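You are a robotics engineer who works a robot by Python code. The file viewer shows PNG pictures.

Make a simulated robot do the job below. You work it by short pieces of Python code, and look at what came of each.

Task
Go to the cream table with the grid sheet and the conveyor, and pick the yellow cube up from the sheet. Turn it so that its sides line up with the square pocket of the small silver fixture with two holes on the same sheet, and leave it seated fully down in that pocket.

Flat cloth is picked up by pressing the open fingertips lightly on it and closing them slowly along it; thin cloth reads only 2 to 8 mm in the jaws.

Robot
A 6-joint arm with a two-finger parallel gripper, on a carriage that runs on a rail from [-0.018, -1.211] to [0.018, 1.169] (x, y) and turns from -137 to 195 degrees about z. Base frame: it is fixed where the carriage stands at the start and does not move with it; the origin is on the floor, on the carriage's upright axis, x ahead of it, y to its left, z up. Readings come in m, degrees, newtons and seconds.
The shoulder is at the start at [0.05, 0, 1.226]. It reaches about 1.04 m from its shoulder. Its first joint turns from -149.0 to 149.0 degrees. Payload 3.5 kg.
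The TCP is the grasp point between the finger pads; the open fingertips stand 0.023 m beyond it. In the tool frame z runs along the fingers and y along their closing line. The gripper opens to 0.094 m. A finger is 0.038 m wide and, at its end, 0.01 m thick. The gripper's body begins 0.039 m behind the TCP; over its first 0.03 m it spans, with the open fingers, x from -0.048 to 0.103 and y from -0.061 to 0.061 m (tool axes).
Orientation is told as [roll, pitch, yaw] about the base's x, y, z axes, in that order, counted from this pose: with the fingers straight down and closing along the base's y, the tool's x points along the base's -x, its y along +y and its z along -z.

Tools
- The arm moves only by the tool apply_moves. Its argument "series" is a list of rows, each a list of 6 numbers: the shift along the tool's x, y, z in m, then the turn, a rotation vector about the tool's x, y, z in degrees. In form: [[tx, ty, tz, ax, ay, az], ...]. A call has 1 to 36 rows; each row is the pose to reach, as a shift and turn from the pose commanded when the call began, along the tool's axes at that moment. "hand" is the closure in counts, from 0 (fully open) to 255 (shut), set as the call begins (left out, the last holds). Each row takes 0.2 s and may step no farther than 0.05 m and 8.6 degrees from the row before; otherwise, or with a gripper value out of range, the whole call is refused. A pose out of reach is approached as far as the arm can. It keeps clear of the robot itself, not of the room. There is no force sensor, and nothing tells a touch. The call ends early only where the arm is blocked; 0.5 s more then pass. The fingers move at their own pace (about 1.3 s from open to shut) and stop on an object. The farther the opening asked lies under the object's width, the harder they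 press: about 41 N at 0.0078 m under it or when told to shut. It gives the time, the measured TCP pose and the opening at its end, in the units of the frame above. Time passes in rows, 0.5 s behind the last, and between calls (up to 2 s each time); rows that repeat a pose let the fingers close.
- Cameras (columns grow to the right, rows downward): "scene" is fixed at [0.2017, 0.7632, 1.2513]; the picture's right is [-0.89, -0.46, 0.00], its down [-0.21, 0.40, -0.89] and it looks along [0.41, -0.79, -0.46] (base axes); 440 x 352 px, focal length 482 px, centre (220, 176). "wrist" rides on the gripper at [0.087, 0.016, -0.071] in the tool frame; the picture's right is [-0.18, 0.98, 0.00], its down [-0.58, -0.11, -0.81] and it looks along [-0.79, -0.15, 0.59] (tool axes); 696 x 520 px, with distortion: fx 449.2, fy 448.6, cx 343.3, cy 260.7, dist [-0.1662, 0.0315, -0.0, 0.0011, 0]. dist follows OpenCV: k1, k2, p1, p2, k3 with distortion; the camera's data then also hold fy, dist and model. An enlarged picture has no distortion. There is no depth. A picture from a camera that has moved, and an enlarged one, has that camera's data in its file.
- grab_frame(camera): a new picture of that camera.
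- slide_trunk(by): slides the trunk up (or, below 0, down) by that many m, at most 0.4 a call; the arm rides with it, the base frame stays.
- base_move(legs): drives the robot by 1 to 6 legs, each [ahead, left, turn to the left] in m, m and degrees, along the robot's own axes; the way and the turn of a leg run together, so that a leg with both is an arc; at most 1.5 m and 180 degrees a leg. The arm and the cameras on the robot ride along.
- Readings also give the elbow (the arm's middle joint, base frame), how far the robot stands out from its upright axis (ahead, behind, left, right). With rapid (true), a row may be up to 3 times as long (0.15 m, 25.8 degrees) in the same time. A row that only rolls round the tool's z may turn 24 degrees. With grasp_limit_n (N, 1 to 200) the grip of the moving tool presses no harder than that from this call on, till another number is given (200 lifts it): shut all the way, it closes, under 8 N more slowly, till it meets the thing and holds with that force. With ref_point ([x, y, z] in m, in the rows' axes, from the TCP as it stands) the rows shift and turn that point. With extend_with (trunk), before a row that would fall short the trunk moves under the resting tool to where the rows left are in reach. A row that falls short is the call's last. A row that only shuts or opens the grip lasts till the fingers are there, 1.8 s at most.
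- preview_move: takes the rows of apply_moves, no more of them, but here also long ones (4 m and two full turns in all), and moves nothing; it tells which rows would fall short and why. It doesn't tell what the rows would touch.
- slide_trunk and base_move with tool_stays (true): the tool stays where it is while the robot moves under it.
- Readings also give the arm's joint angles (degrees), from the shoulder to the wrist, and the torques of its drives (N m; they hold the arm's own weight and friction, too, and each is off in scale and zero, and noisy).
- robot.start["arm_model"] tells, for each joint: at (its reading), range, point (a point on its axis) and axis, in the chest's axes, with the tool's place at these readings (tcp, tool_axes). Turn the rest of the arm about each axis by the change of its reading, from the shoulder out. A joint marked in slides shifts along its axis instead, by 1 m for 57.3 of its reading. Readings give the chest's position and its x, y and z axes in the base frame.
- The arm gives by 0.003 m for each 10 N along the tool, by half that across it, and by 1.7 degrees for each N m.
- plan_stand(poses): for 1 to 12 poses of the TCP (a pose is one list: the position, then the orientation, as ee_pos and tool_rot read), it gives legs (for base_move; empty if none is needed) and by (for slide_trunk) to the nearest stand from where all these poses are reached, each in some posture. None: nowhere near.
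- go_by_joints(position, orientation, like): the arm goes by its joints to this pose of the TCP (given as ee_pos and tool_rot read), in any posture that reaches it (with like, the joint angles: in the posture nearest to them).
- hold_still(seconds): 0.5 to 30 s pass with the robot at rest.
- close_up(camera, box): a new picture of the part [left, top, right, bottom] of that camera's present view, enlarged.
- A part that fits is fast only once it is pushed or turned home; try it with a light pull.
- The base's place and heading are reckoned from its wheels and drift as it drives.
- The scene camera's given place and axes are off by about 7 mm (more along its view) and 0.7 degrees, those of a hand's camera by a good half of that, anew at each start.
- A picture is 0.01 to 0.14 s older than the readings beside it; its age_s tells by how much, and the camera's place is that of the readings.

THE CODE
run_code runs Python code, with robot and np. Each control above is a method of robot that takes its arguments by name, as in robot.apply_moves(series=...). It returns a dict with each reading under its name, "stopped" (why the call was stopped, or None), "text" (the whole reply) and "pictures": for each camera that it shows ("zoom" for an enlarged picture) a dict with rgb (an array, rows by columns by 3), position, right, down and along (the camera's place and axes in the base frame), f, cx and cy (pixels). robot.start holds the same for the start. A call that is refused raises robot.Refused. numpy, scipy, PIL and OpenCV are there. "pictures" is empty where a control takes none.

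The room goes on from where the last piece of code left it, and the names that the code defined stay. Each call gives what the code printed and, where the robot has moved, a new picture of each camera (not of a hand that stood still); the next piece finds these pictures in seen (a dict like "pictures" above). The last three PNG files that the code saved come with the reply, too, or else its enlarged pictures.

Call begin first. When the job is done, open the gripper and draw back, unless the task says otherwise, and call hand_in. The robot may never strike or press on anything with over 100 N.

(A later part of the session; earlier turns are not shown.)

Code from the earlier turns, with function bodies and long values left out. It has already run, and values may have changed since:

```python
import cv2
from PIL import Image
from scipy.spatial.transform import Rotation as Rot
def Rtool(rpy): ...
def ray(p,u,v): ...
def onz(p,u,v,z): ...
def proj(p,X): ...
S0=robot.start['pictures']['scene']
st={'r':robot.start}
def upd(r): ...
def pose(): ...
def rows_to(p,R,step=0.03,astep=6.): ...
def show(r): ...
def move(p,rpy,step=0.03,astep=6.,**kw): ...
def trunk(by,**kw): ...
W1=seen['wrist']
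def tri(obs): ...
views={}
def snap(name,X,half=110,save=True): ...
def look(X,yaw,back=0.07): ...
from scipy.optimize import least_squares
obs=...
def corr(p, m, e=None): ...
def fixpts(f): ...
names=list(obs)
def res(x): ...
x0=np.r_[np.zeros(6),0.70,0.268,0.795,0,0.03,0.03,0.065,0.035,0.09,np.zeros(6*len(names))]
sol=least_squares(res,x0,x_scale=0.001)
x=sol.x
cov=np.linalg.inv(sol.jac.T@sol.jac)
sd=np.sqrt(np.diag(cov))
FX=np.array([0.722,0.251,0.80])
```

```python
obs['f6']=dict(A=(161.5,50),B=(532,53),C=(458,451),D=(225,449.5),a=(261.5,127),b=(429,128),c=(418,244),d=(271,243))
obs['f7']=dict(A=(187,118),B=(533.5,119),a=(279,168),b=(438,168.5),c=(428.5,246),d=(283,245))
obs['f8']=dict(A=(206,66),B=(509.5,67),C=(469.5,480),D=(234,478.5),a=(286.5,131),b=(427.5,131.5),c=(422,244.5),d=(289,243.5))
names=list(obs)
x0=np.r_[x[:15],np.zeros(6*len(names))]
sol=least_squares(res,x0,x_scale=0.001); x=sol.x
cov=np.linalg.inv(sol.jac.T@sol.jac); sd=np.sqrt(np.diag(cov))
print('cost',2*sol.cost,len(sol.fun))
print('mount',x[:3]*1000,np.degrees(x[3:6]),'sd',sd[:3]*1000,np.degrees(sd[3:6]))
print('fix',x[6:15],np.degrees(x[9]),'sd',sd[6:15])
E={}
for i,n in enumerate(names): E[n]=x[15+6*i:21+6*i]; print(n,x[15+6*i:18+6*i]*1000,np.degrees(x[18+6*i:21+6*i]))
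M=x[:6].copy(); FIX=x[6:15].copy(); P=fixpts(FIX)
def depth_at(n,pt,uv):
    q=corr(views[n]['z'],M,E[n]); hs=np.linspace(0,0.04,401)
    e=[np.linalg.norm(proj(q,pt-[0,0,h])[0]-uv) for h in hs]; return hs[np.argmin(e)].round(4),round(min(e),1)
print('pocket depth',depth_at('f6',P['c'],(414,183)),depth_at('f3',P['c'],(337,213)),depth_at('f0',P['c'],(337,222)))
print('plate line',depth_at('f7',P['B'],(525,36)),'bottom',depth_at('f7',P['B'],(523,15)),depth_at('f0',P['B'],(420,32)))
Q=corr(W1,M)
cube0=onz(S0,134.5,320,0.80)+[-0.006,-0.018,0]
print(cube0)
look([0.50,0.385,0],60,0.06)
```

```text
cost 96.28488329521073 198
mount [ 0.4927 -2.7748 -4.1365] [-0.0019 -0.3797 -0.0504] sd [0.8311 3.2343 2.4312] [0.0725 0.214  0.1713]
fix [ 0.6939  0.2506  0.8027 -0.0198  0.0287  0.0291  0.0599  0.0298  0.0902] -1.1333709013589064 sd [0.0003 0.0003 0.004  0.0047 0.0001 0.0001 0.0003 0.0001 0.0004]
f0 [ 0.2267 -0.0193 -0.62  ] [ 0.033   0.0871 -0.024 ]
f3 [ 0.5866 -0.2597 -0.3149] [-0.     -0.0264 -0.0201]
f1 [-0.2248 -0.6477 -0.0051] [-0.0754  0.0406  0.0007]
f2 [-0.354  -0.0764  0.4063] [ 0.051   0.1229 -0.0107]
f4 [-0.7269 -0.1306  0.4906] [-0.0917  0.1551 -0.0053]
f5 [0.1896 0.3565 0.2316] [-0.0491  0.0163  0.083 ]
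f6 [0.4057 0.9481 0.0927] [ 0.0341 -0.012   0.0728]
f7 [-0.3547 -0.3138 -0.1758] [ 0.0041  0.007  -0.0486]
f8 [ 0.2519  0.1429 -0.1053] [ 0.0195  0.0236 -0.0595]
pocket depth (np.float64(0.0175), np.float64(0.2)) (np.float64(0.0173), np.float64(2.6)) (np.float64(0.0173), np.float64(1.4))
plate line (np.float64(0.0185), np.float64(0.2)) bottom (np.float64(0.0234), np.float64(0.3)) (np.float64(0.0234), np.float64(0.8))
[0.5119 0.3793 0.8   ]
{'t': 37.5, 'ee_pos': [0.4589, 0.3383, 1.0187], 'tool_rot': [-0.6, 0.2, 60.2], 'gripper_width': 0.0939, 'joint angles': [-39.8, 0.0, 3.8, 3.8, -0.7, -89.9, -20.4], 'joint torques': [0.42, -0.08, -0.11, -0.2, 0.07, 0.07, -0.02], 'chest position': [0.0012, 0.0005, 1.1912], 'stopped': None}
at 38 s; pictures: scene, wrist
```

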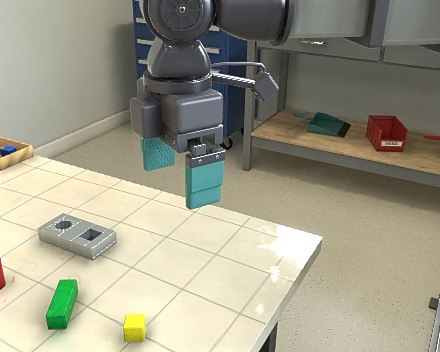

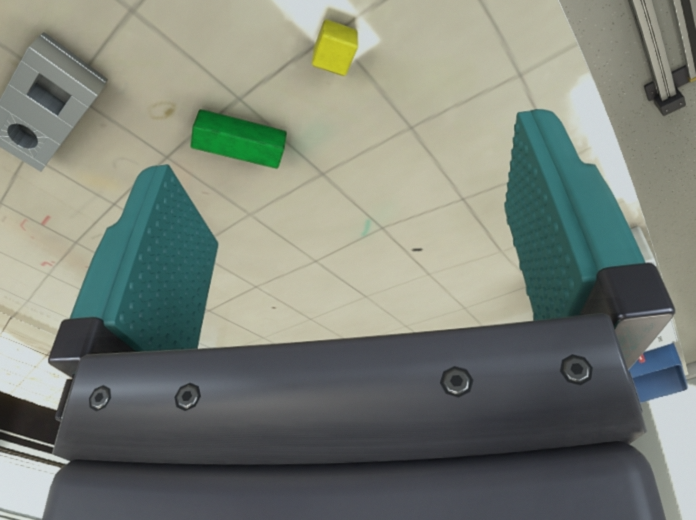

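```python
q=corr(seen['wrist'],M); CU=onz(q,334,53,0.803); print(CU)
trunk(-0.14)
CUc=CU-[0,0,0.012]
look(CU,60,0.04); snap('c0',CUc,70)
look(CU,115,0.04); snap('c1',CUc,70)
look(CU,-10,0.04); snap('c2',CUc,70)
```

```text
[0.506  0.3783 0.803 ]
{'t': 39.6, 'ee_pos': [0.46, 0.3399, 0.8781], 'tool_rot': [-0.7, 0.1, 59.9], 'gripper_width': 0.0939, 'joint angles': [-39.7, 0.0, 3.8, 3.8, -0.6, -89.9, -20.3], 'joint torques': [-0.15, -0.05, 0.1, -0.01, 0.01, -0.01, -0.02], 'chest position': [-0.0003, 0.0003, 1.0502], 'stopped': None}
{'t': 40.5, 'ee_pos': [0.481, 0.3475, 0.8794], 'tool_rot': [0.7, 0.0, 60.0], 'gripper_width': 0.0939, 'joint angles': [-38.7, 0.0, 4.4, 4.4, 0.5, -90.2, -21.3], 'joint torques': [-0.48, -0.06, -0.08, -0.11, -0.04, 0.04, 0.03], 'chest position': [-0.0002, 0.0003, 1.0503], 'stopped': None}
c0 (517, 696, 3) {'position': array([0.4247, 0.2802, 0.95  ]), 'right': array([-0.7595,  0.6504,  0.0095]), 'down': array([0.3914, 0.4454, 0.8053]), 'along': array([ 0.5196,  0.6153, -0.5928]), 'f': 2130.4, 'cx': 345.1, 'cy': 834.9, 'age_s': 0.037}
{'t': 42.9, 'ee_pos': [0.5162, 0.3379, 0.8786], 'tool_rot': [-0.1, 0.2, 115.4], 'gripper_width': 0.0939, 'joint angles': [-36.0, 0.0, 5.0, 5.0, -0.2, -90.0, -79.3], 'joint torques': [-0.46, -0.02, 0.45, 0.27, -0.08, 0.07, 0.02], 'chest position': [-0.0003, 0.0003, 1.0503], 'stopped': None}
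c1 (517, 696, 3) {'position': array([0.5382, 0.2527, 0.9511]), 'right': array([-0.967 , -0.255 , -0.0034]), 'down': array([-0.1539,  0.5726,  0.8053]), 'along': array([-0.2033,  0.7792, -0.5929]), 'f': 2113.4, 'cx': 354.8, 'cy': 818.2, 'age_s': 0.022}
{'t': 47.7, 'ee_pos': [0.4682, 0.3941, 0.8791], 'tool_rot': [-0.1, -0.3, -10.3], 'gripper_width': 0.0939, 'joint angles': [-43.3, 0.0, 5.0, 5.0, -0.3, -89.9, 53.7], 'joint torques': [0.27, -0.03, -0.11, -0.18, 0.05, 0.05, -0.05], 'chest position': [-0.0003, 0.0003, 1.0502], 'stopped': None}
c2 (517, 696, 3) {'position': array([0.386 , 0.4249, 0.95  ]), 'right': array([ 0.3592,  0.9333, -0.001 ]), 'down': array([ 0.5489, -0.2104,  0.8089]), 'along': array([ 0.7547, -0.2912, -0.5878]), 'f': 2109.6, 'cx': 354.8, 'cy': 831.8, 'age_s': 0.041}
at 48 s; pictures: scene, wrist, c0.png, c1.png, c2.png
```

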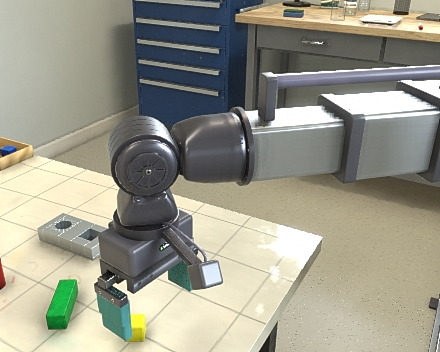

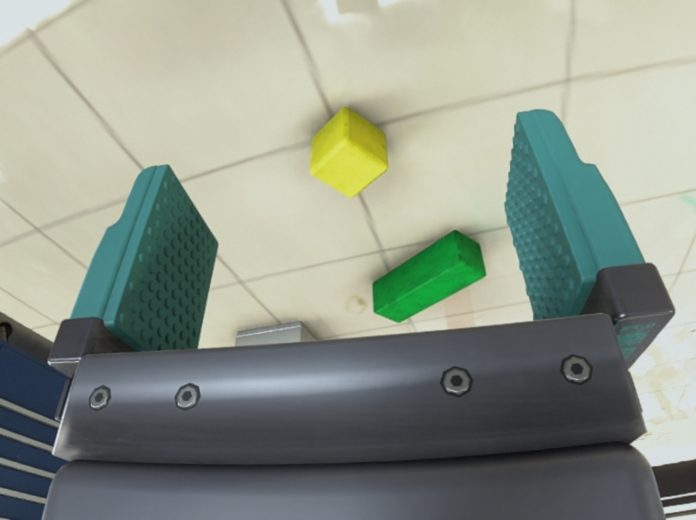

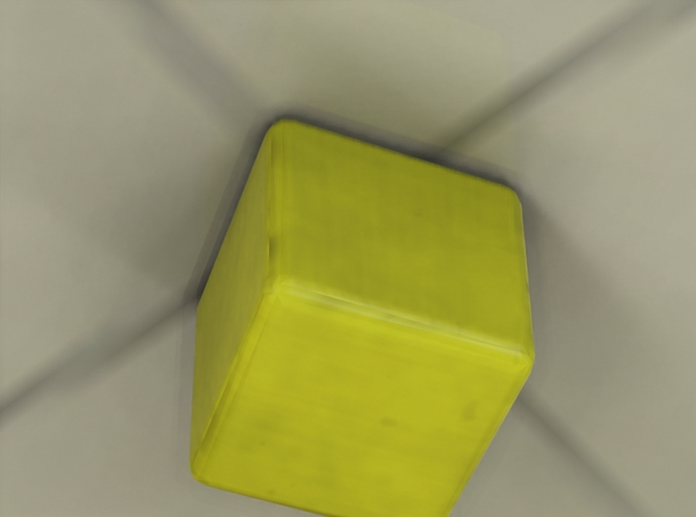

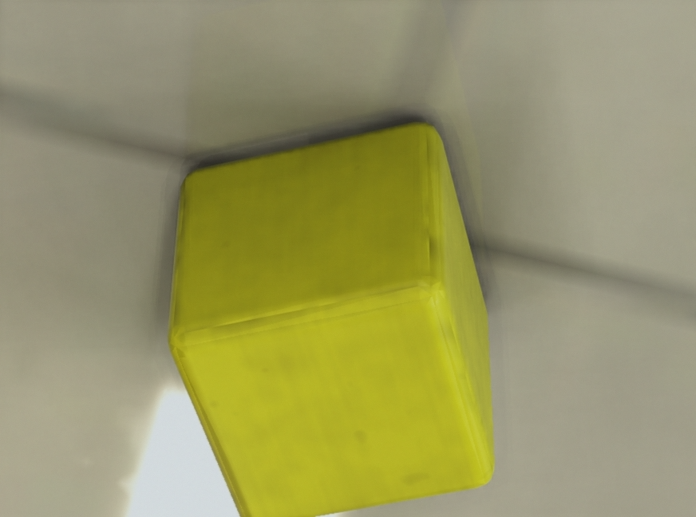

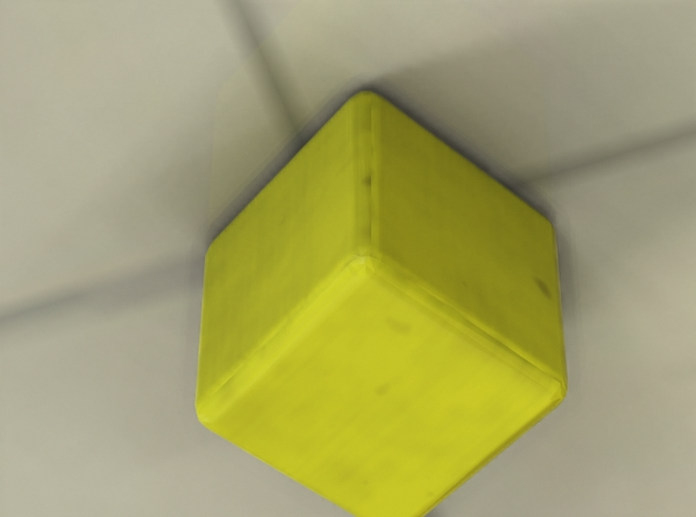

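```python
def ymask(rgb):
    a=rgb.astype(float); g=(a[...,0]+a[...,1])/2
    m=((g-a[...,2])/(g+10)>0.45)&(a[...,0]>0.75*a[...,1])&(a[...,0]<1.3*a[...,1])&(g>40)
    n,l,s,_=cv2.connectedComponentsWithStats(m.astype(np.uint8)); 
    return (l==1+np.argmax(s[1:,4])).astype(np.uint8)
def contour(rgb,stepn=8):
    m=ymask(rgb); c=max(cv2.findContours(m,cv2.RETR_EXTERNAL,cv2.CHAIN_APPROX_NONE)[0],key=len)[:,0].astype(float)
    h,w=m.shape; c=c[(c[:,0]>2)&(c[:,0]<w-3)&(c[:,1]>2)&(c[:,1]<h-3)]
    return c[::stepn]+0.5
def rays(p,uv):
    d=np.array(p['along'])+np.outer((uv[:,0]-p['cx'])/p['f'],p['right'])+np.outer((uv[:,1]-p['cy'])/p['f'],p['down'])
    return d/np.linalg.norm(d,axis=1)[:,None]
def silres(p,uv,c,Rb,half,rr):
    D=rays(p,uv)@Rb; o=(np.array(p['position'])-c)@Rb
    def sdf(t):
        qq=np.abs(o+D*t[:,None])-(np.array(half)-rr)
        return np.linalg.norm(np.maximum(qq,0),axis=1)+np.minimum(qq.max(1),0)-rr
    t0=np.linalg.norm(o); lo=np.full(len(D),t0-0.04); hi=lo+0.08
    for _ in range(45):
        a=lo+(hi-lo)/3; b=hi-(hi-lo)/3; k=sdf(a)<sdf(b); hi=np.where(k,b,hi); lo=np.where(k,lo,a)
    return sdf((lo+hi)/2)
cn=['c0','c1','c2']; cs={n:contour(views[n]['z']['rgb']) for n in cn}
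def cres(y):
    out=[]
    for i,n in enumerate(cn):
        e=y[8+6*i:14+6*i]
        out+=list(silres(corr(views[n]['z'],M,e),cs[n],y[:3],Rot.from_euler('z',y[3]).as_matrix(),y[4:7]/2,y[7])/0.0002)
        out+=list(e[:3]/0.0005)+list(e[3:]/np.radians(0.1))
    return np.array(out)
y0=np.r_[0.506,0.378,0.79,np.radians(30),0.025,0.025,0.025,0.0015,np.zeros(18)]
so=least_squares(cres,y0,x_scale=0.001,diff_step=None,loss='soft_l1'); y=so.x
print(2*so.cost,len(so.fun),y[:8],np.degrees(y[3]),np.sqrt(np.diag(np.linalg.inv(so.jac.T@so.jac)))[:8])
print(y[8:].reshape(3,6)*1000)
CUBE=y[:8].copy()
```

```text
15.3865468605545 412 [0.5076 0.3801 0.7923 0.5057 0.0255 0.0255 0.0257 0.0021] 28.97350998633676 [0.0004 0.0004 0.0007 0.0023 0.0001 0.0001 0.0002 0.0002]
[[-0.2553 -0.0424  0.4037  0.6336  0.5121  0.4325]
 [-0.1061 -0.0886 -0.1691 -0.5069  0.5493 -0.1329]
 [ 0.4421  0.1341 -0.1617  0.6853 -0.8464  0.5725]]
at 48 s; pictures: none, as the robot has not moved
```

```python
move([CUBE[0],CUBE[1],st['r']['ee_pos'][2]],[0,0,29])
def toolcam(p,r=None):
    r=r or st['r']; p0=np.array(r['ee_pos']); Rt=Rtool(r['tool_rot'])
    q=dict(p); q.update(position=Rt.T@(np.array(p['position'])-p0),right=Rt.T@p['right'],down=Rt.T@p['down'],along=Rt.T@p['along']); return q
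def zoom(cam,box,name=None):
    z=robot.close_up(camera=cam,box=box)['pictures']['zoom']
    if name: Image.fromarray(z['rgb']).save(name+'.png')
    return z
zl=zoom('wrist',[100,140,280,275],'gl'); zr=zoom('wrist',[450,90,630,225],'gr'); ropen=st['r']
TL=toolcam(zl); TR=toolcam(zr)
print({k:v for k,v in TL.items() if k!='rgb'}); print({k:v for k,v in TR.items() if k!='rgb'})
r=upd(robot.apply_moves(series=[[0]*6]*3,hand=150)); show(r)
zm=zoom('wrist',[220,110,480,305],'gm'); TM=toolcam(zm); rmid=st['r']
print({k:v for k,v in TM.items() if k!='rgb'})
```

```text
{'t': 49.5, 'ee_pos': [0.5082, 0.3795, 0.8797], 'tool_rot': [0.5, 0.0, 28.9], 'gripper_width': 0.0939, 'joint angles': [-39.5, 0.0, 5.6, 5.6, 0.5, -90.0, 10.6], 'joint torques': [0.23, -0.05, 0.35, 0.19, -0.07, 0.07, 0.04], 'chest position': [-0.0004, 0.0003, 1.0503], 'stopped': None}
{'position': array([ 0.0863,  0.0152, -0.0715]), 'right': array([-0.1845,  0.9829,  0.0006]), 'down': array([-0.5836, -0.1091, -0.8048]), 'along': array([-0.7908, -0.1487,  0.5936]), 'f': 1587.5, 'cx': 920.7, 'cy': 460.4, 'age_s': 0.026}
{'position': array([ 0.0863,  0.0152, -0.0715]), 'right': array([-0.1845,  0.9829,  0.0006]), 'down': array([-0.5836, -0.1091, -0.8048]), 'along': array([-0.7908, -0.1487,  0.5936]), 'f': 1495.6, 'cx': -359.0, 'cy': 633.5, 'age_s': 0.026}
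{'t': 51.3, 'ee_pos': [0.5086, 0.3795, 0.8797], 'tool_rot': [0.5, 0.0, 28.8], 'gripper_width': 0.0385, 'joint angles': [-39.5, 0.0, 5.6, 5.6, 0.5, -90.0, 10.7], 'joint torques': [-0.06, -0.02, 0.09, -0.03, 0.02, 0.0, -0.01], 'chest position': [-0.0003, 0.0003, 1.0503], 'stopped': None}
{'position': array([ 0.0863,  0.0152, -0.0715]), 'right': array([-0.1839,  0.983 ,  0.001 ]), 'down': array([-0.5835, -0.1083, -0.8049]), 'along': array([-0.791 , -0.1486,  0.5934]), 'f': 1153.9, 'cx': 330.1, 'cy': 401.4, 'age_s': 0.027}
at 51 s; pictures: scene, wrist, gl.png, gr.png, gm.png
```

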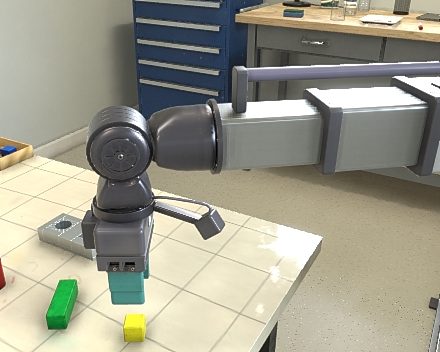

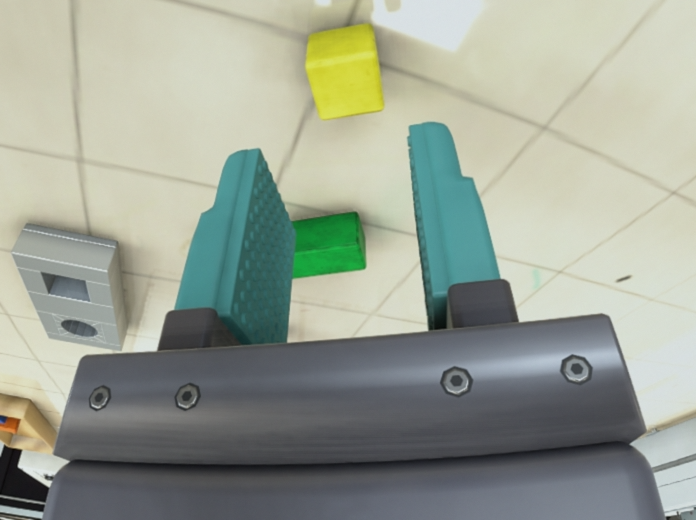

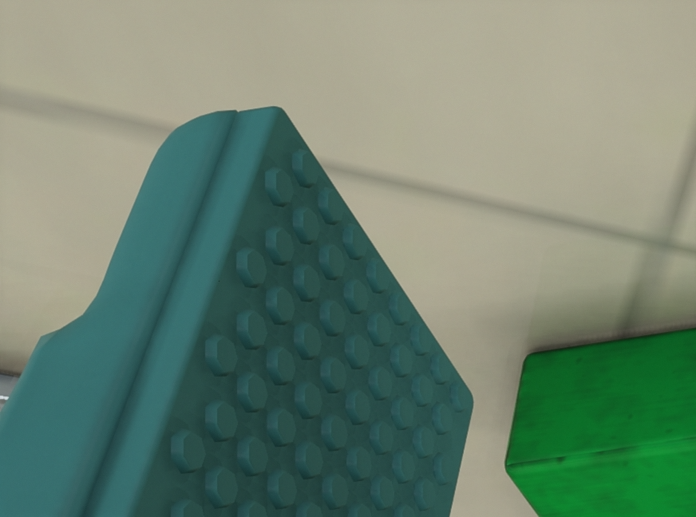

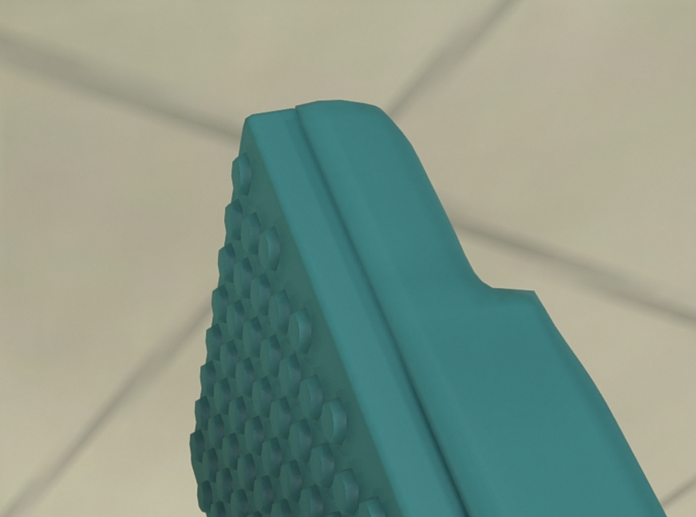

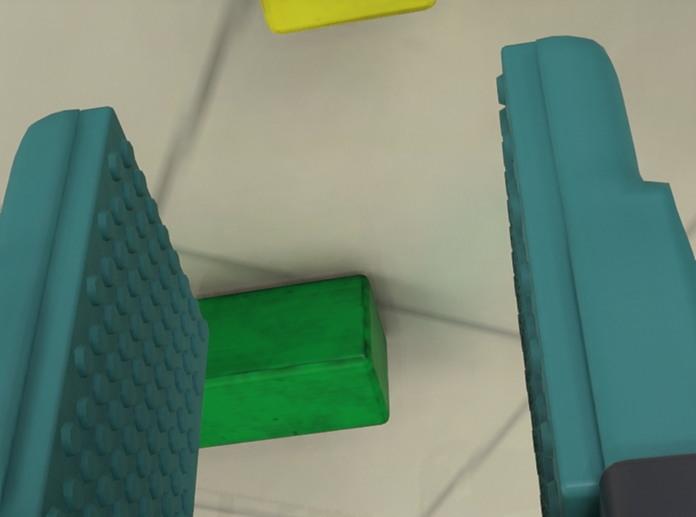

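```python
def shifted(p,dy):
    q=dict(p); q['position']=np.array(p['position'])+[0,dy,0]; return q
for Mx,lab in ((M,'corr'),(np.zeros(6),'nominal')):
    cl,cr,cm=corr(TL,Mx),corr(TR,Mx),corr(TM,Mx); d=(0.0939-0.0385)/2
    print(lab,cl['position'])
    print(' L notch',tri([(cl,237,111),(shifted(cm,-d),79,110)]))
    print(' R notch',tri([(cr,296,107),(shifted(cm,d),536,41)]))
    print(' L corner',tri([(cl,282,105),(shifted(cm,-d),112,105.5)]))
    print(' R corner',tri([(cr,246,116),(shifted(cm,d),501,46)]))
    print(' L far',tri([(cl,474.5,399),(shifted(cm,-d),208,324)]))
```

```text
corr [ 0.0911  0.0166 -0.0717]
 L notch (array([ 0.0197, -0.0517,  0.0228]), [array([0.2, 0.7]), array([-0.1, -0.6])])
 R notch (array([0.0191, 0.0504, 0.0233]), [array([-0. , -0.5]), array([0. , 0.3])])
 L corner (array([ 0.0191, -0.0484,  0.0236]), [array([0.2, 0.6]), array([-0.1, -0.5])])
 R corner (array([0.0189, 0.047 , 0.0236]), [array([-0. , -1.3]), array([0.1, 1. ])])
 L far (array([-0.0164, -0.048 ,  0.0229]), [array([-0.9, -5.2]), array([0.6, 3.9])])
nominal [ 0.0863  0.0152 -0.0715]
 L notch (array([ 0.0144, -0.0524,  0.0235]), [array([0.1, 0.5]), array([-0.1, -0.4])])
 R notch (array([0.0144, 0.0497, 0.0233]), [array([-0. , -0.2]), array([0. , 0.2])])
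 L corner (array([ 0.0138, -0.0491,  0.0242]), [array([0.1, 0.4]), array([-0.1, -0.3])])
 R corner (array([0.0141, 0.0464, 0.0236]), [array([-0. , -1.1]), array([0.1, 0.8])])
 L far (array([-0.0218, -0.0486,  0.0235]), [array([-0.9, -5.1]), array([0.6, 3.8])])
at 51 s; pictures: none, as the robot has not moved
```

```python
r=upd(robot.apply_moves(series=[[0]*6]*2,hand=115))
trunk(0.840-r['ee_pos'][2])
def cube_in_tool(name,box=[250,90,450,290],guess=(0,0,0.035),fixz=None):
    z=zoom('wrist',box,name); T=corr(toolcam(z),M); c=contour(z['rgb'],6)
    def f(y):
        return silres(T,c,y[:3],Rot.from_rotvec(y[3:6]).as_matrix(),np.array([0.0255]*3)/2,0.0021)/0.0002
    so=least_squares(f,np.r_[guess,0,0,0.],x_scale=0.001,loss='cauchy')
    print(name,'cube in tool mm',so.x[:3]*1000,'rot',np.degrees(so.x[3:]),'med res',np.median(np.abs(so.fun)),len(c))
    return so.x,z
yc,z=cube_in_tool('pre',box=[230,40,470,220],guess=(0,0,0.047))
p0,Rt=pose(); print('cube base',p0+Rt@yc[:3])
```

```text
{'t': 53.5, 'ee_pos': [0.5086, 0.3799, 0.8391], 'tool_rot': [0.4, 0.0, 28.8], 'gripper_width': 0.0513, 'joint angles': [-39.5, 0.0, 5.6, 5.6, 0.4, -90.0, 10.7], 'joint torques': [0.19, -0.07, 0.09, -0.29, 0.1, 0.0, -0.03], 'chest position': [-0.0013, 0.0005, 1.0115], 'stopped': None}
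pre cube in tool mm [ 1.3785  0.4663 47.2729] rot [0.7288 0.509  0.1942] med res 0.14924490618071595 160
cube base [0.507  0.3799 0.7918]
at 53 s; pictures: scene, wrist, pre.png
```

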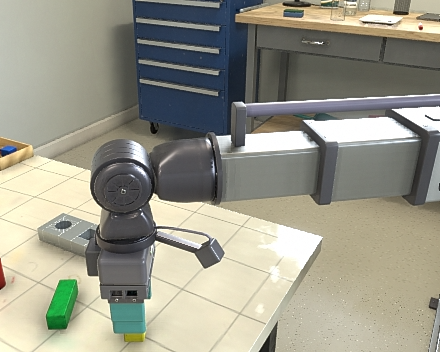

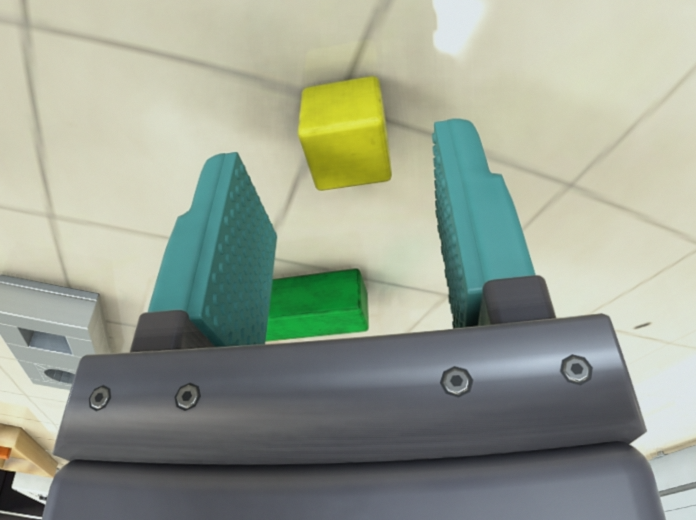

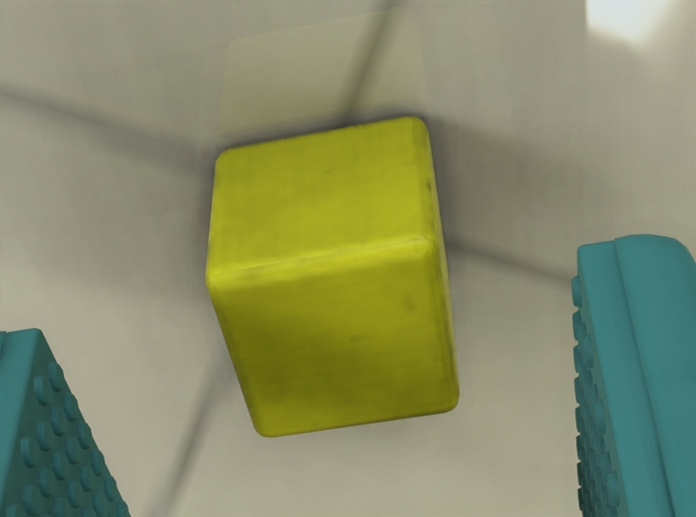

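```python
r=upd(robot.apply_moves(series=[[0.001,0.001,0,0,0,0]]*2)); show(r)
trunk(-0.0192)
yc,z=cube_in_tool('pre2',box=[230,70,470,250],guess=(0,0,0.028))
```

```text
{'t': 54.0, 'ee_pos': [0.5055, 0.3805, 0.8384], 'tool_rot': [0.4, 0.0, 28.8], 'gripper_width': 0.0513, 'joint angles': [-39.6, 0.0, 5.6, 5.6, 0.5, -90.0, 10.8], 'joint torques': [-0.29, -0.05, -0.12, -0.23, -0.01, 0.02, 0.0], 'chest position': [-0.0006, -0.0001, 1.0101], 'stopped': None}
{'t': 55.0, 'ee_pos': [0.5075, 0.3799, 0.819], 'tool_rot': [0.5, 0.0, 28.8], 'gripper_width': 0.0513, 'joint angles': [-39.6, 0.0, 5.6, 5.6, 0.5, -90.0, 10.8], 'joint torques': [0.15, -0.06, -0.01, 0.32, 0.02, 0.0, -0.01], 'chest position': [-0.0002, 0.0006, 0.9916], 'stopped': None}
pre2 cube in tool mm [-0.9185 -0.9769 27.2072] rot [ 1.9184 -0.6214  1.3153] med res 0.3093170228253518 177
at 55 s; pictures: scene, wrist, pre2.png
```

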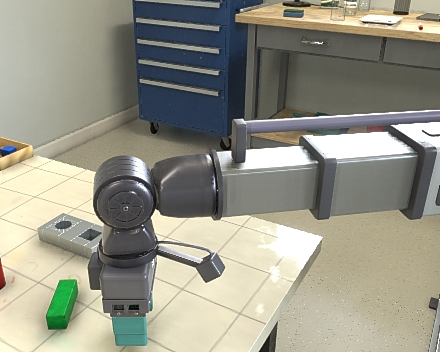

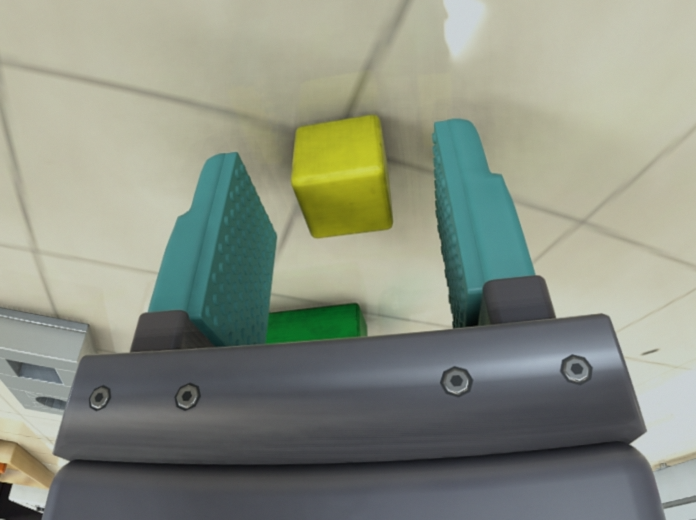

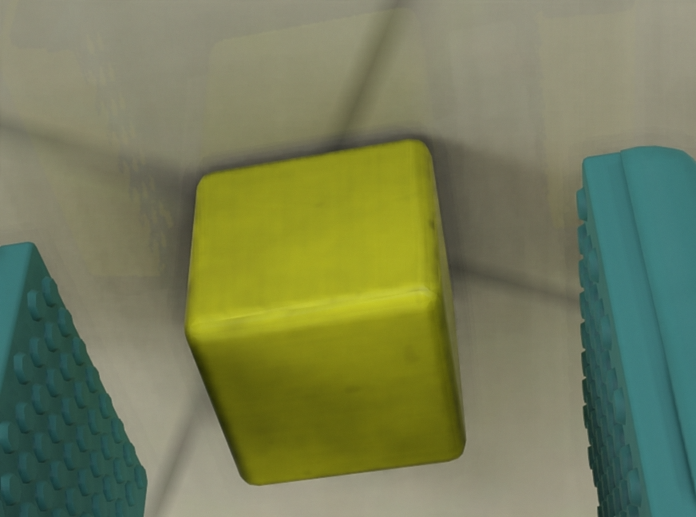

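```python
r=upd(robot.apply_moves(series=[[0]*6]*8,hand=255,grasp_limit_n=15)); show(r)
zg=zoom('wrist',[230,70,470,250],'grip')
if 0.02<r['gripper_width']<0.028:
    trunk(0.06)
    zh=zoom('wrist',[230,70,470,250],'held')
```

```text
{'t': 58.8, 'ee_pos': [0.5076, 0.3799, 0.8191], 'tool_rot': [0.5, 0.0, 28.8], 'gripper_width': 0.0251, 'joint angles': [-39.6, 0.0, 5.6, 5.6, 0.5, -90.0, 10.8], 'joint torques': [-0.09, -0.07, -0.18, -0.14, 0.03, 0.0, -0.01], 'chest position': [-0.0002, 0.0006, 0.9917], 'stopped': None}
{'t': 60.0, 'ee_pos': [0.5071, 0.3807, 0.8805], 'tool_rot': [0.4, 0.0, 28.8], 'gripper_width': 0.0251, 'joint angles': [-39.7, 0.0, 5.6, 5.6, 0.4, -90.0, 10.9], 'joint torques': [-0.11, -0.02, 0.06, -0.06, 0.02, -0.01, -0.01], 'chest position': [0.0009, 0.0, 1.0519], 'stopped': None}
at 60 s; pictures: scene, wrist, grip.png, held.png
```

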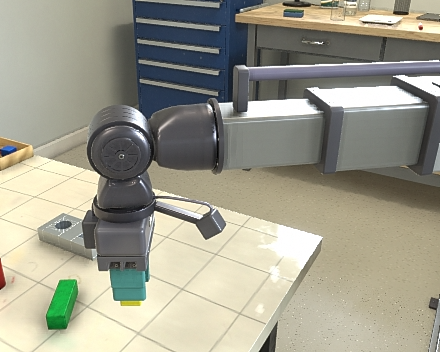

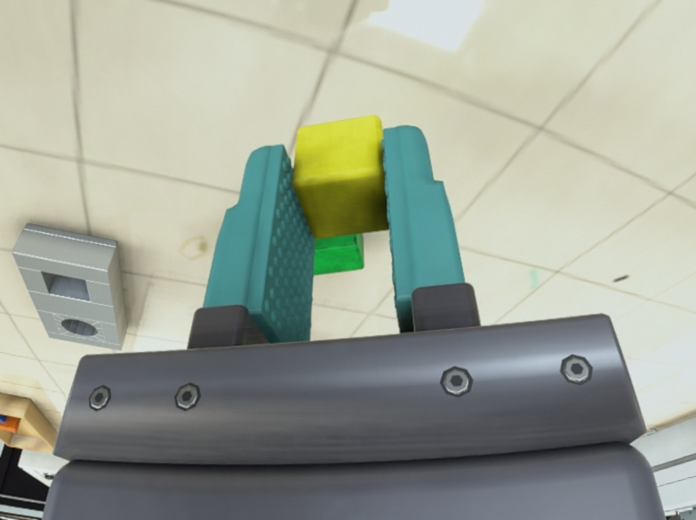

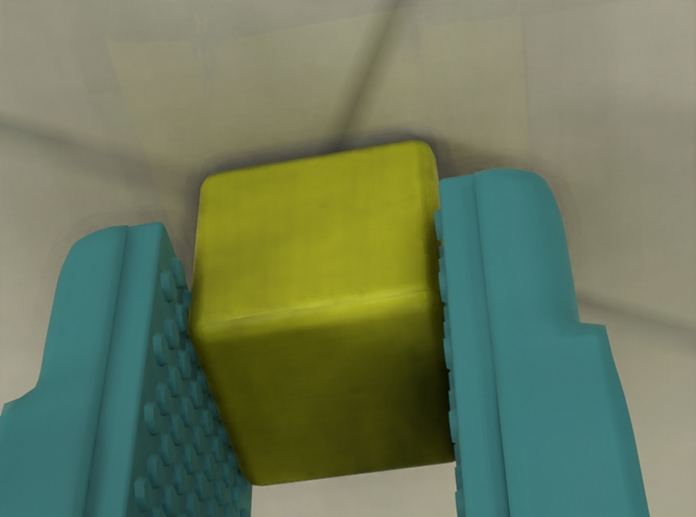

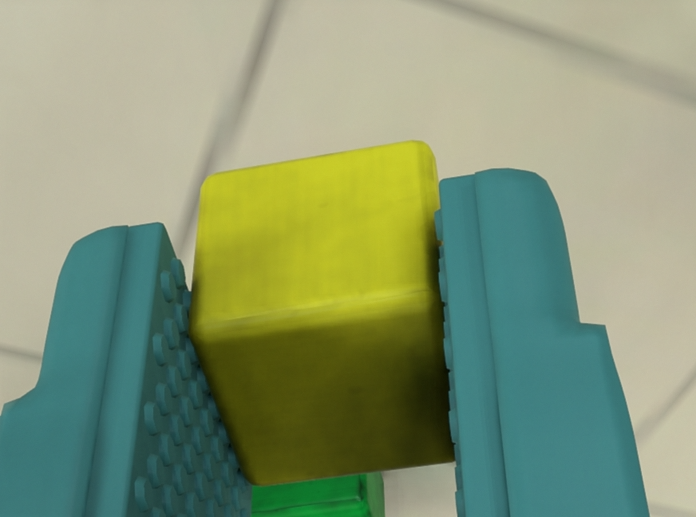

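```python
move([0.6935,0.251,st['r']['ee_pos'][2]],[0,0,-1.1],step=0.02,astep=4)
trunk(0.853-st['r']['ee_pos'][2])
za=zoom('wrist',[220,50,480,245],'above'); ra=st['r']
zs=zoom('scene',[55,185,135,265],'sabove')
def overlay(z,name,q=None):
    q=q or corr(z,M); im=z['rgb'].copy()
    for k,v in P.items():
        u,w=proj(q,v)[0]; cv2.circle(im,(int(u),int(w)),3,(255,0,0),-1)
    Image.fromarray(im).save(name+'.png')
overlay(za,'above_o')
```

```text
{'t': 63.0, 'ee_pos': [0.6945, 0.2527, 0.8801], 'tool_rot': [0.0, 0.2, -0.9], 'gripper_width': 0.0251, 'joint angles': [-21.4, 0.0, 8.4, 8.4, 0.0, -90.2, 22.2], 'joint torques': [-0.49, -0.06, 0.09, -0.02, -0.07, 0.1, -0.01], 'chest position': [0.0008, 0.0001, 1.052], 'stopped': None}
{'t': 64.0, 'ee_pos': [0.6937, 0.2529, 0.8531], 'tool_rot': [0.0, 0.2, -0.7], 'gripper_width': 0.0251, 'joint angles': [-21.4, 0.0, 8.4, 8.4, -0.1, -90.2, 22.1], 'joint torques': [-0.21, -0.03, 0.19, 0.04, 0.02, 0.0, -0.01], 'chest position': [0.0006, -0.0002, 1.0236], 'stopped': None}
at 64 s; pictures: scene, wrist, above.png, sabove.png, above_o.png
```

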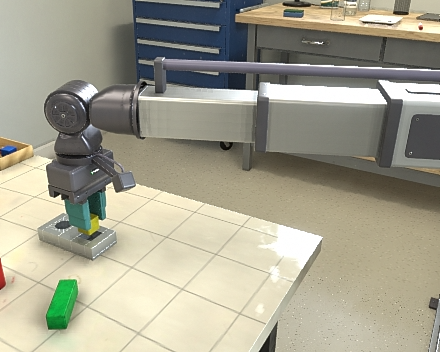

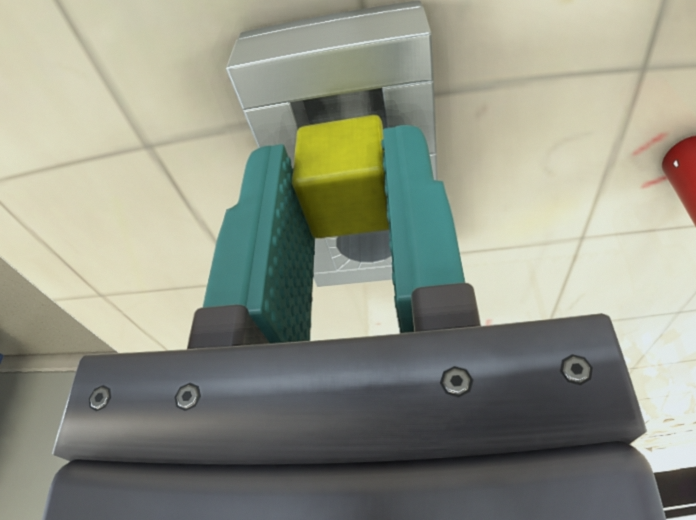

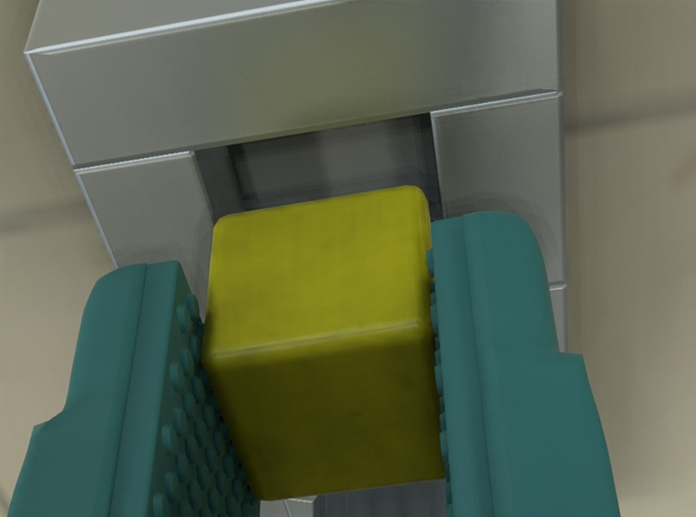

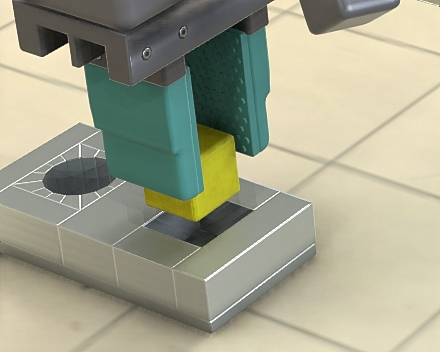

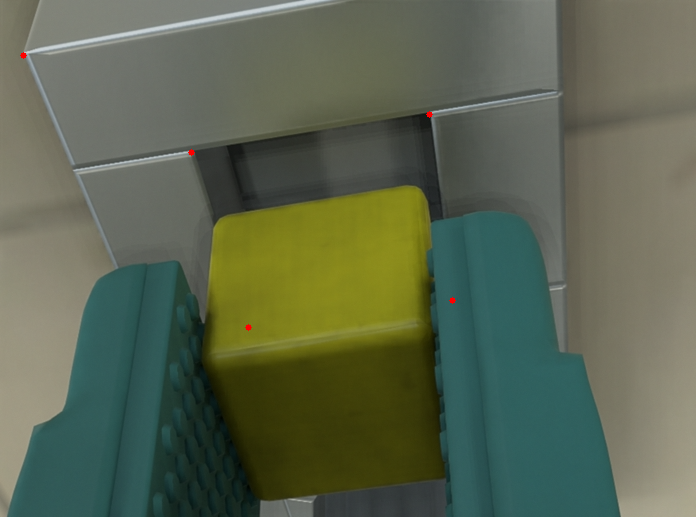

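```python
T=corr(toolcam(zh,{'ee_pos':[0.5071,0.3807,0.8805],'tool_rot':[0.4,0,28.8]}),M); c=contour(zh['rgb'],4)
k=(c[:,1]<300)&((c[:,0]<425)|(c[:,1]<175)) | ((c[:,1]>455)&(c[:,0]>262)&(c[:,0]<445))
c=c[k]
so=least_squares(lambda y:np.r_[silres(T,c,y[:3],Rot.from_rotvec(y[3:6]).as_matrix(),np.array([0.0255]*3)/2,0.0021)/0.0002, y[3:]/np.radians(0.5)],np.r_[0,0,0.0275,0,0,0.],x_scale=0.001,loss='cauchy')
CT=so.x; print('cube in tool',CT[:3]*1000,np.degrees(CT[3:]),np.median(abs(so.fun)))
def offs():
    p0,Rt=pose(); cb=p0+Rt@CT[:3]; d=np.r_[FIX[:2]-cb[:2],0]
    print('to pocket mm',d[:2]*1000,'bottom above rim',(cb[2]-0.01275-FIX[2])*1000); return d
d=offs(); p0,Rt=pose()
dt=Rt.T@d
r=upd(robot.apply_moves(series=[[dt[0],dt[1],0,0,0,0.3]]*3)); show(r); offs()
trunk(-0.007); offs()
za=zoom('wrist',[220,50,480,245],'above'); overlay(za,'above_o')
zs=zoom('scene',[55,185,135,265],'sabove')
```

```text
cube in tool [ 0.6659 -0.9128 28.6687] [ 0.7295  0.0055 -0.0896] 0.13978319641999928
to pocket mm [ 1.0199 -1.3716] bottom above rim 8.974398495183223
{'t': 64.6, 'ee_pos': [0.6939, 0.2519, 0.8533], 'tool_rot': [-0.1, 0.2, -1.1], 'gripper_width': 0.0251, 'joint angles': [-21.3, 0.0, 8.4, 8.4, -0.1, -90.2, 22.5], 'joint torques': [-0.17, -0.07, 0.14, 0.02, 0.01, -0.01, -0.01], 'chest position': [0.0006, -0.0002, 1.0237], 'stopped': None}
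to pocket mm [ 0.8272 -0.327 ] bottom above rim 9.176035230382462
{'t': 65.4, 'ee_pos': [0.695, 0.2514, 0.8448], 'tool_rot': [-0.1, 0.2, -1.1], 'gripper_width': 0.0251, 'joint angles': [-21.3, 0.0, 8.4, 8.4, -0.1, -90.2, 22.5], 'joint torques': [-0.08, -0.04, 0.07, 0.04, 0.01, 0.0, -0.01], 'chest position': [0.0003, -0.0002, 1.0178], 'stopped': None}
to pocket mm [-0.2728  0.173 ] bottom above rim 0.6760352303825101
at 65 s; pictures: scene, wrist, above.png, above_o.png, sabove.png
```

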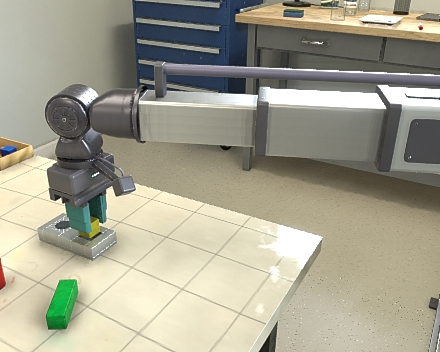

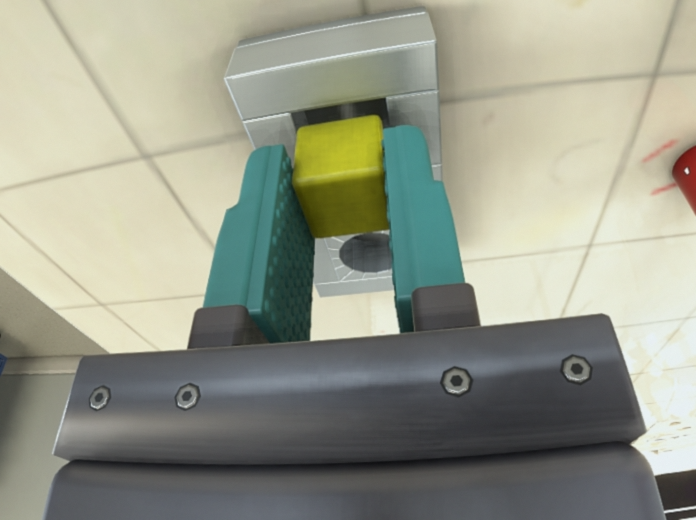

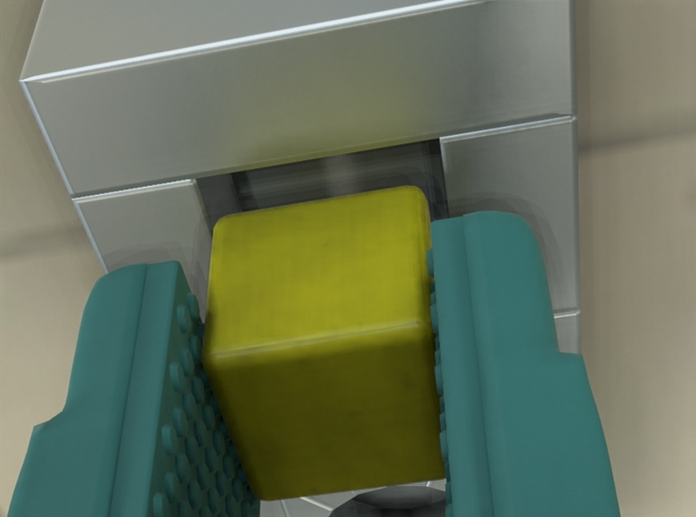

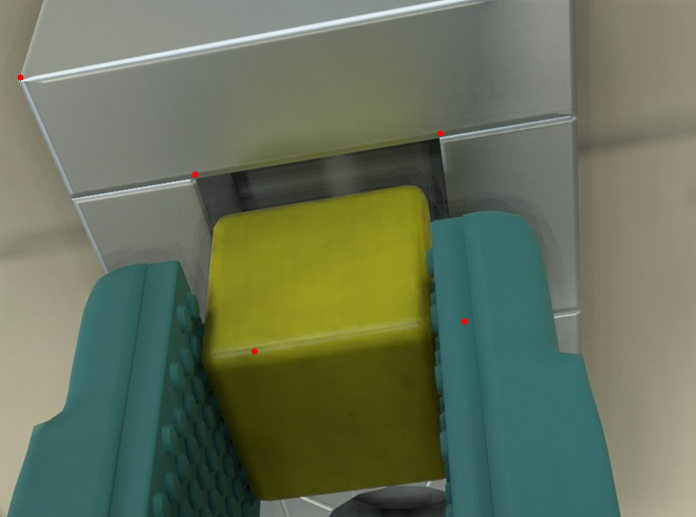

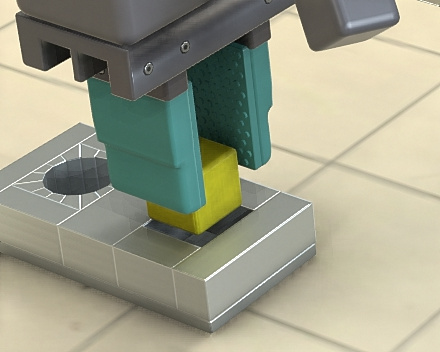

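```python
for n,v in views.items():
    print(n,toolcam(v['z'],{'ee_pos':v['p'],'tool_rot':v['rpy']})['position']*1000)
print('now',toolcam(za)['position']*1000, 'held',toolcam(zh,{'ee_pos':[0.5071,0.3807,0.8805],'tool_rot':[0.4,0,28.8]})['position']*1000)
zs2=zoom('scene',[62,212,122,260]); 
Image.fromarray(zs2['rgb']).resize((1320,1056),Image.BICUBIC).save('sbig.png')
print({k:v for k,v in zs2.items() if k!='rgb'})
zw2=zoom('wrist',[215,5,455,185],'wbig')
print({k:v for k,v in zw2.items() if k!='rgb'})
```

```text
f0 [ 87.2208  15.3839 -72.3813]
f1 [ 86.1837  15.0347 -72.7368]
f2 [ 88.4716  16.1197 -72.3349]
f3 [ 87.0543  15.8741 -72.2884]
f4 [ 85.3118  16.9002 -70.4026]
f5 [ 85.5913  16.8997 -72.1594]
f6 [ 86.292   12.903  -71.2776]
f7 [ 85.06    16.3124 -71.9202]
f8 [ 86.7366  15.6937 -71.9457]
c0 [ 86.4335  15.9686 -70.4102]
c1 [ 86.6533  16.5459 -72.227 ]
c2 [ 86.01    15.4816 -71.3785]
now [ 86.2507  14.5252 -72.5248] held [ 87.9178  14.9384 -71.1974]
{'position': array([0.2017, 0.7632, 1.2513]), 'right': array([-0.8863, -0.463 ,  0.    ]), 'down': array([-0.2114,  0.4047, -0.8897]), 'along': array([ 0.412 , -0.7886, -0.4566]), 'f': 3536.3, 'cx': 1158.7, 'cy': -264.0, 'age_s': 0.036}
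{'position': array([0.6093, 0.2677, 0.9176]), 'right': array([ 0.2038,  0.979 , -0.0005]), 'down': array([ 0.5813, -0.1206,  0.8047]), 'along': array([ 0.7878, -0.1643, -0.5937]), 'f': 1162.9, 'cx': 372.5, 'cy': 714.3, 'age_s': 0.028}
at 65 s; pictures: sbig.png, wbig.png
```

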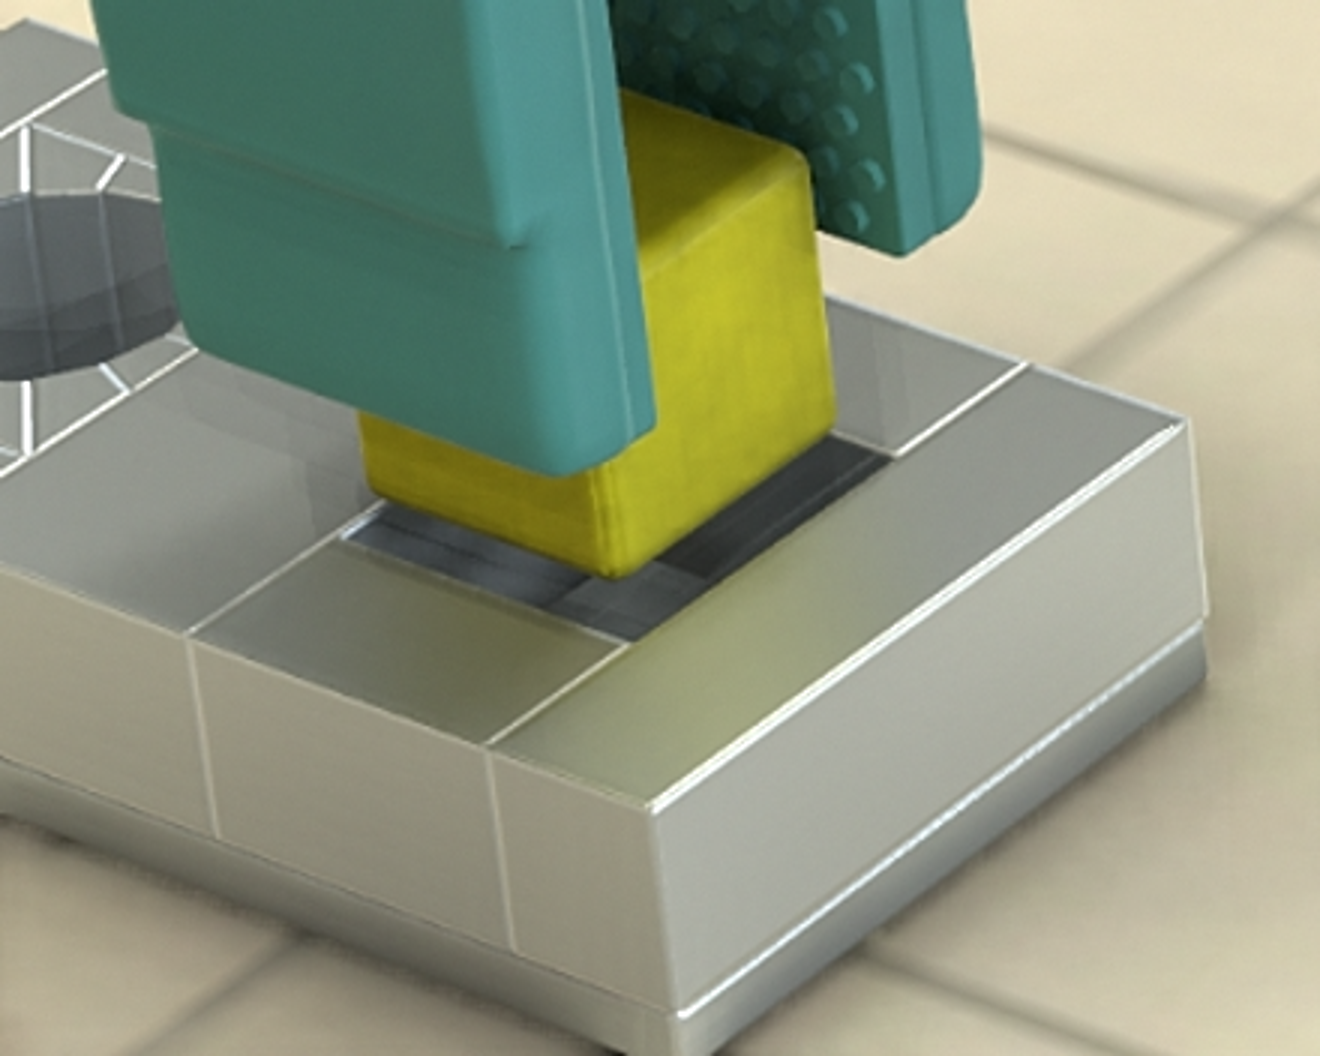

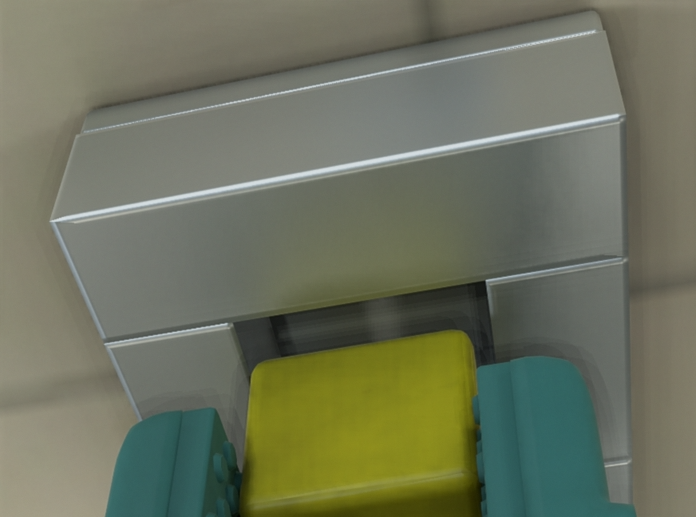

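```python
def fl(a,b,dz=0):
    c,s=np.cos(FIX[3]),np.sin(FIX[3]); return np.array([FIX[0]+c*a-s*b,FIX[1]+s*a+c*b,FIX[2]+dz])
s1,s2,w_=FIX[4:7]
P.update(sa=fl(-s1/2,-w_/2),sb=fl(-s1/2,w_/2),sc=fl(s1/2,w_/2),sd=fl(s1/2,-w_/2))
def register(z,pts,m,st_,sr):
    def f(e):
        q=corr(z,m,e); return np.r_[np.concatenate([proj(q,P[k])[0]-uv for k,uv in pts.items()])/0.8,e[:3]/st_,e[3:]/np.radians(sr)]
    so=least_squares(f,np.zeros(6),x_scale=0.001); print('reg',so.x[:3]*1000,np.degrees(so.x[3:]),'rms px',np.sqrt(np.mean(so.fun[:-6]**2))*0.8)
    return corr(z,m,so.x)
sp={k:np.array(v)/3 for k,v in dict(A=(1188,417),B=(651,807),a=(897,457),b=(633,642),c=(338,538),sa=(1030,362),sb=(488,746),sc=(189,635),D=(27,18)).items()}
qs=register(zs2,sp,np.zeros(6),0.01,1.0)
qw=register(zw2,dict(A=(50,221),B=(626,117),a=(231,322),b=(485,281),sa=(105,341),sb=(628,259),sc=(631,461)),M,0.002,0.2)
def samepose(z,q):
    o=dict(z); o.update({k:q[k] for k in ('position','right','down','along')}); return o
def freecontour(rgb,stepn=3):
    c=contour(rgb,stepn); a=rgb.astype(float)
    teal=((a[...,1]>1.25*a[...,0])&(a[...,2]>1.2*a[...,0])&(a[...,1]>25)).astype(np.uint8)
    teal=cv2.dilate(teal,np.ones((11,11),np.uint8))
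    return c[teal[c[:,1].astype(int),c[:,0].astype(int)]==0]
def fitcube(pairs,z0):
    cc=[freecontour(q['rgb']) for q in pairs]
    def f(y):
        Rb=Rot.from_euler('z',FIX[3]).as_matrix()@Rot.from_rotvec(y[3:6]).as_matrix()
        return np.concatenate([silres(q,c,fl(*y[:3]),Rb,np.array([y[6]]*3)/2,0.0021)/0.0002 for q,c in zip(pairs,cc)]+[y[3:5]/np.radians(1),[(y[6]-0.0254)/0.0001]])
    so=least_squares(f,np.r_[0,0,z0,0,0,0,0.0254],x_scale=0.001,loss='cauchy'); y=so.x
    print('cube vs pocket mm',y[:2]*1000,'bottom above rim',(y[2]-y[6]/2)*1000,'rot',np.degrees(y[3:6]),'size',y[6]*1000,'med',np.median(abs(so.fun)),[len(c) for c in cc])
    return y
y=fitcube([qs,samepose(za,qw)],0.015)
y=fitcube([samepose(za,qw)],0.015)
```

```text
reg [-4.2494 -7.7785 -6.0711] [-1.3777  0.2748 -0.2015] rms px 0.3571081269661405
reg [-0.0033  0.6082 -0.4038] [-0.323   0.1507  0.185 ] rms px 0.6679682918760008
cube vs pocket mm [ 1.531  -0.1942] bottom above rim 2.129141469612024 rot [-1.7901 -0.5465 -0.1812] size 25.35378572707614 med 0.33761538540457553 [78, 215]
cube vs pocket mm [1.9851 0.0006] bottom above rim 1.8657589050325354 rot [-3.8227  4.6021 -1.5448] size 25.37934858496853 med 0.40209025905095164 [215]
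at 65 s; pictures: none, as the robot has not moved
```

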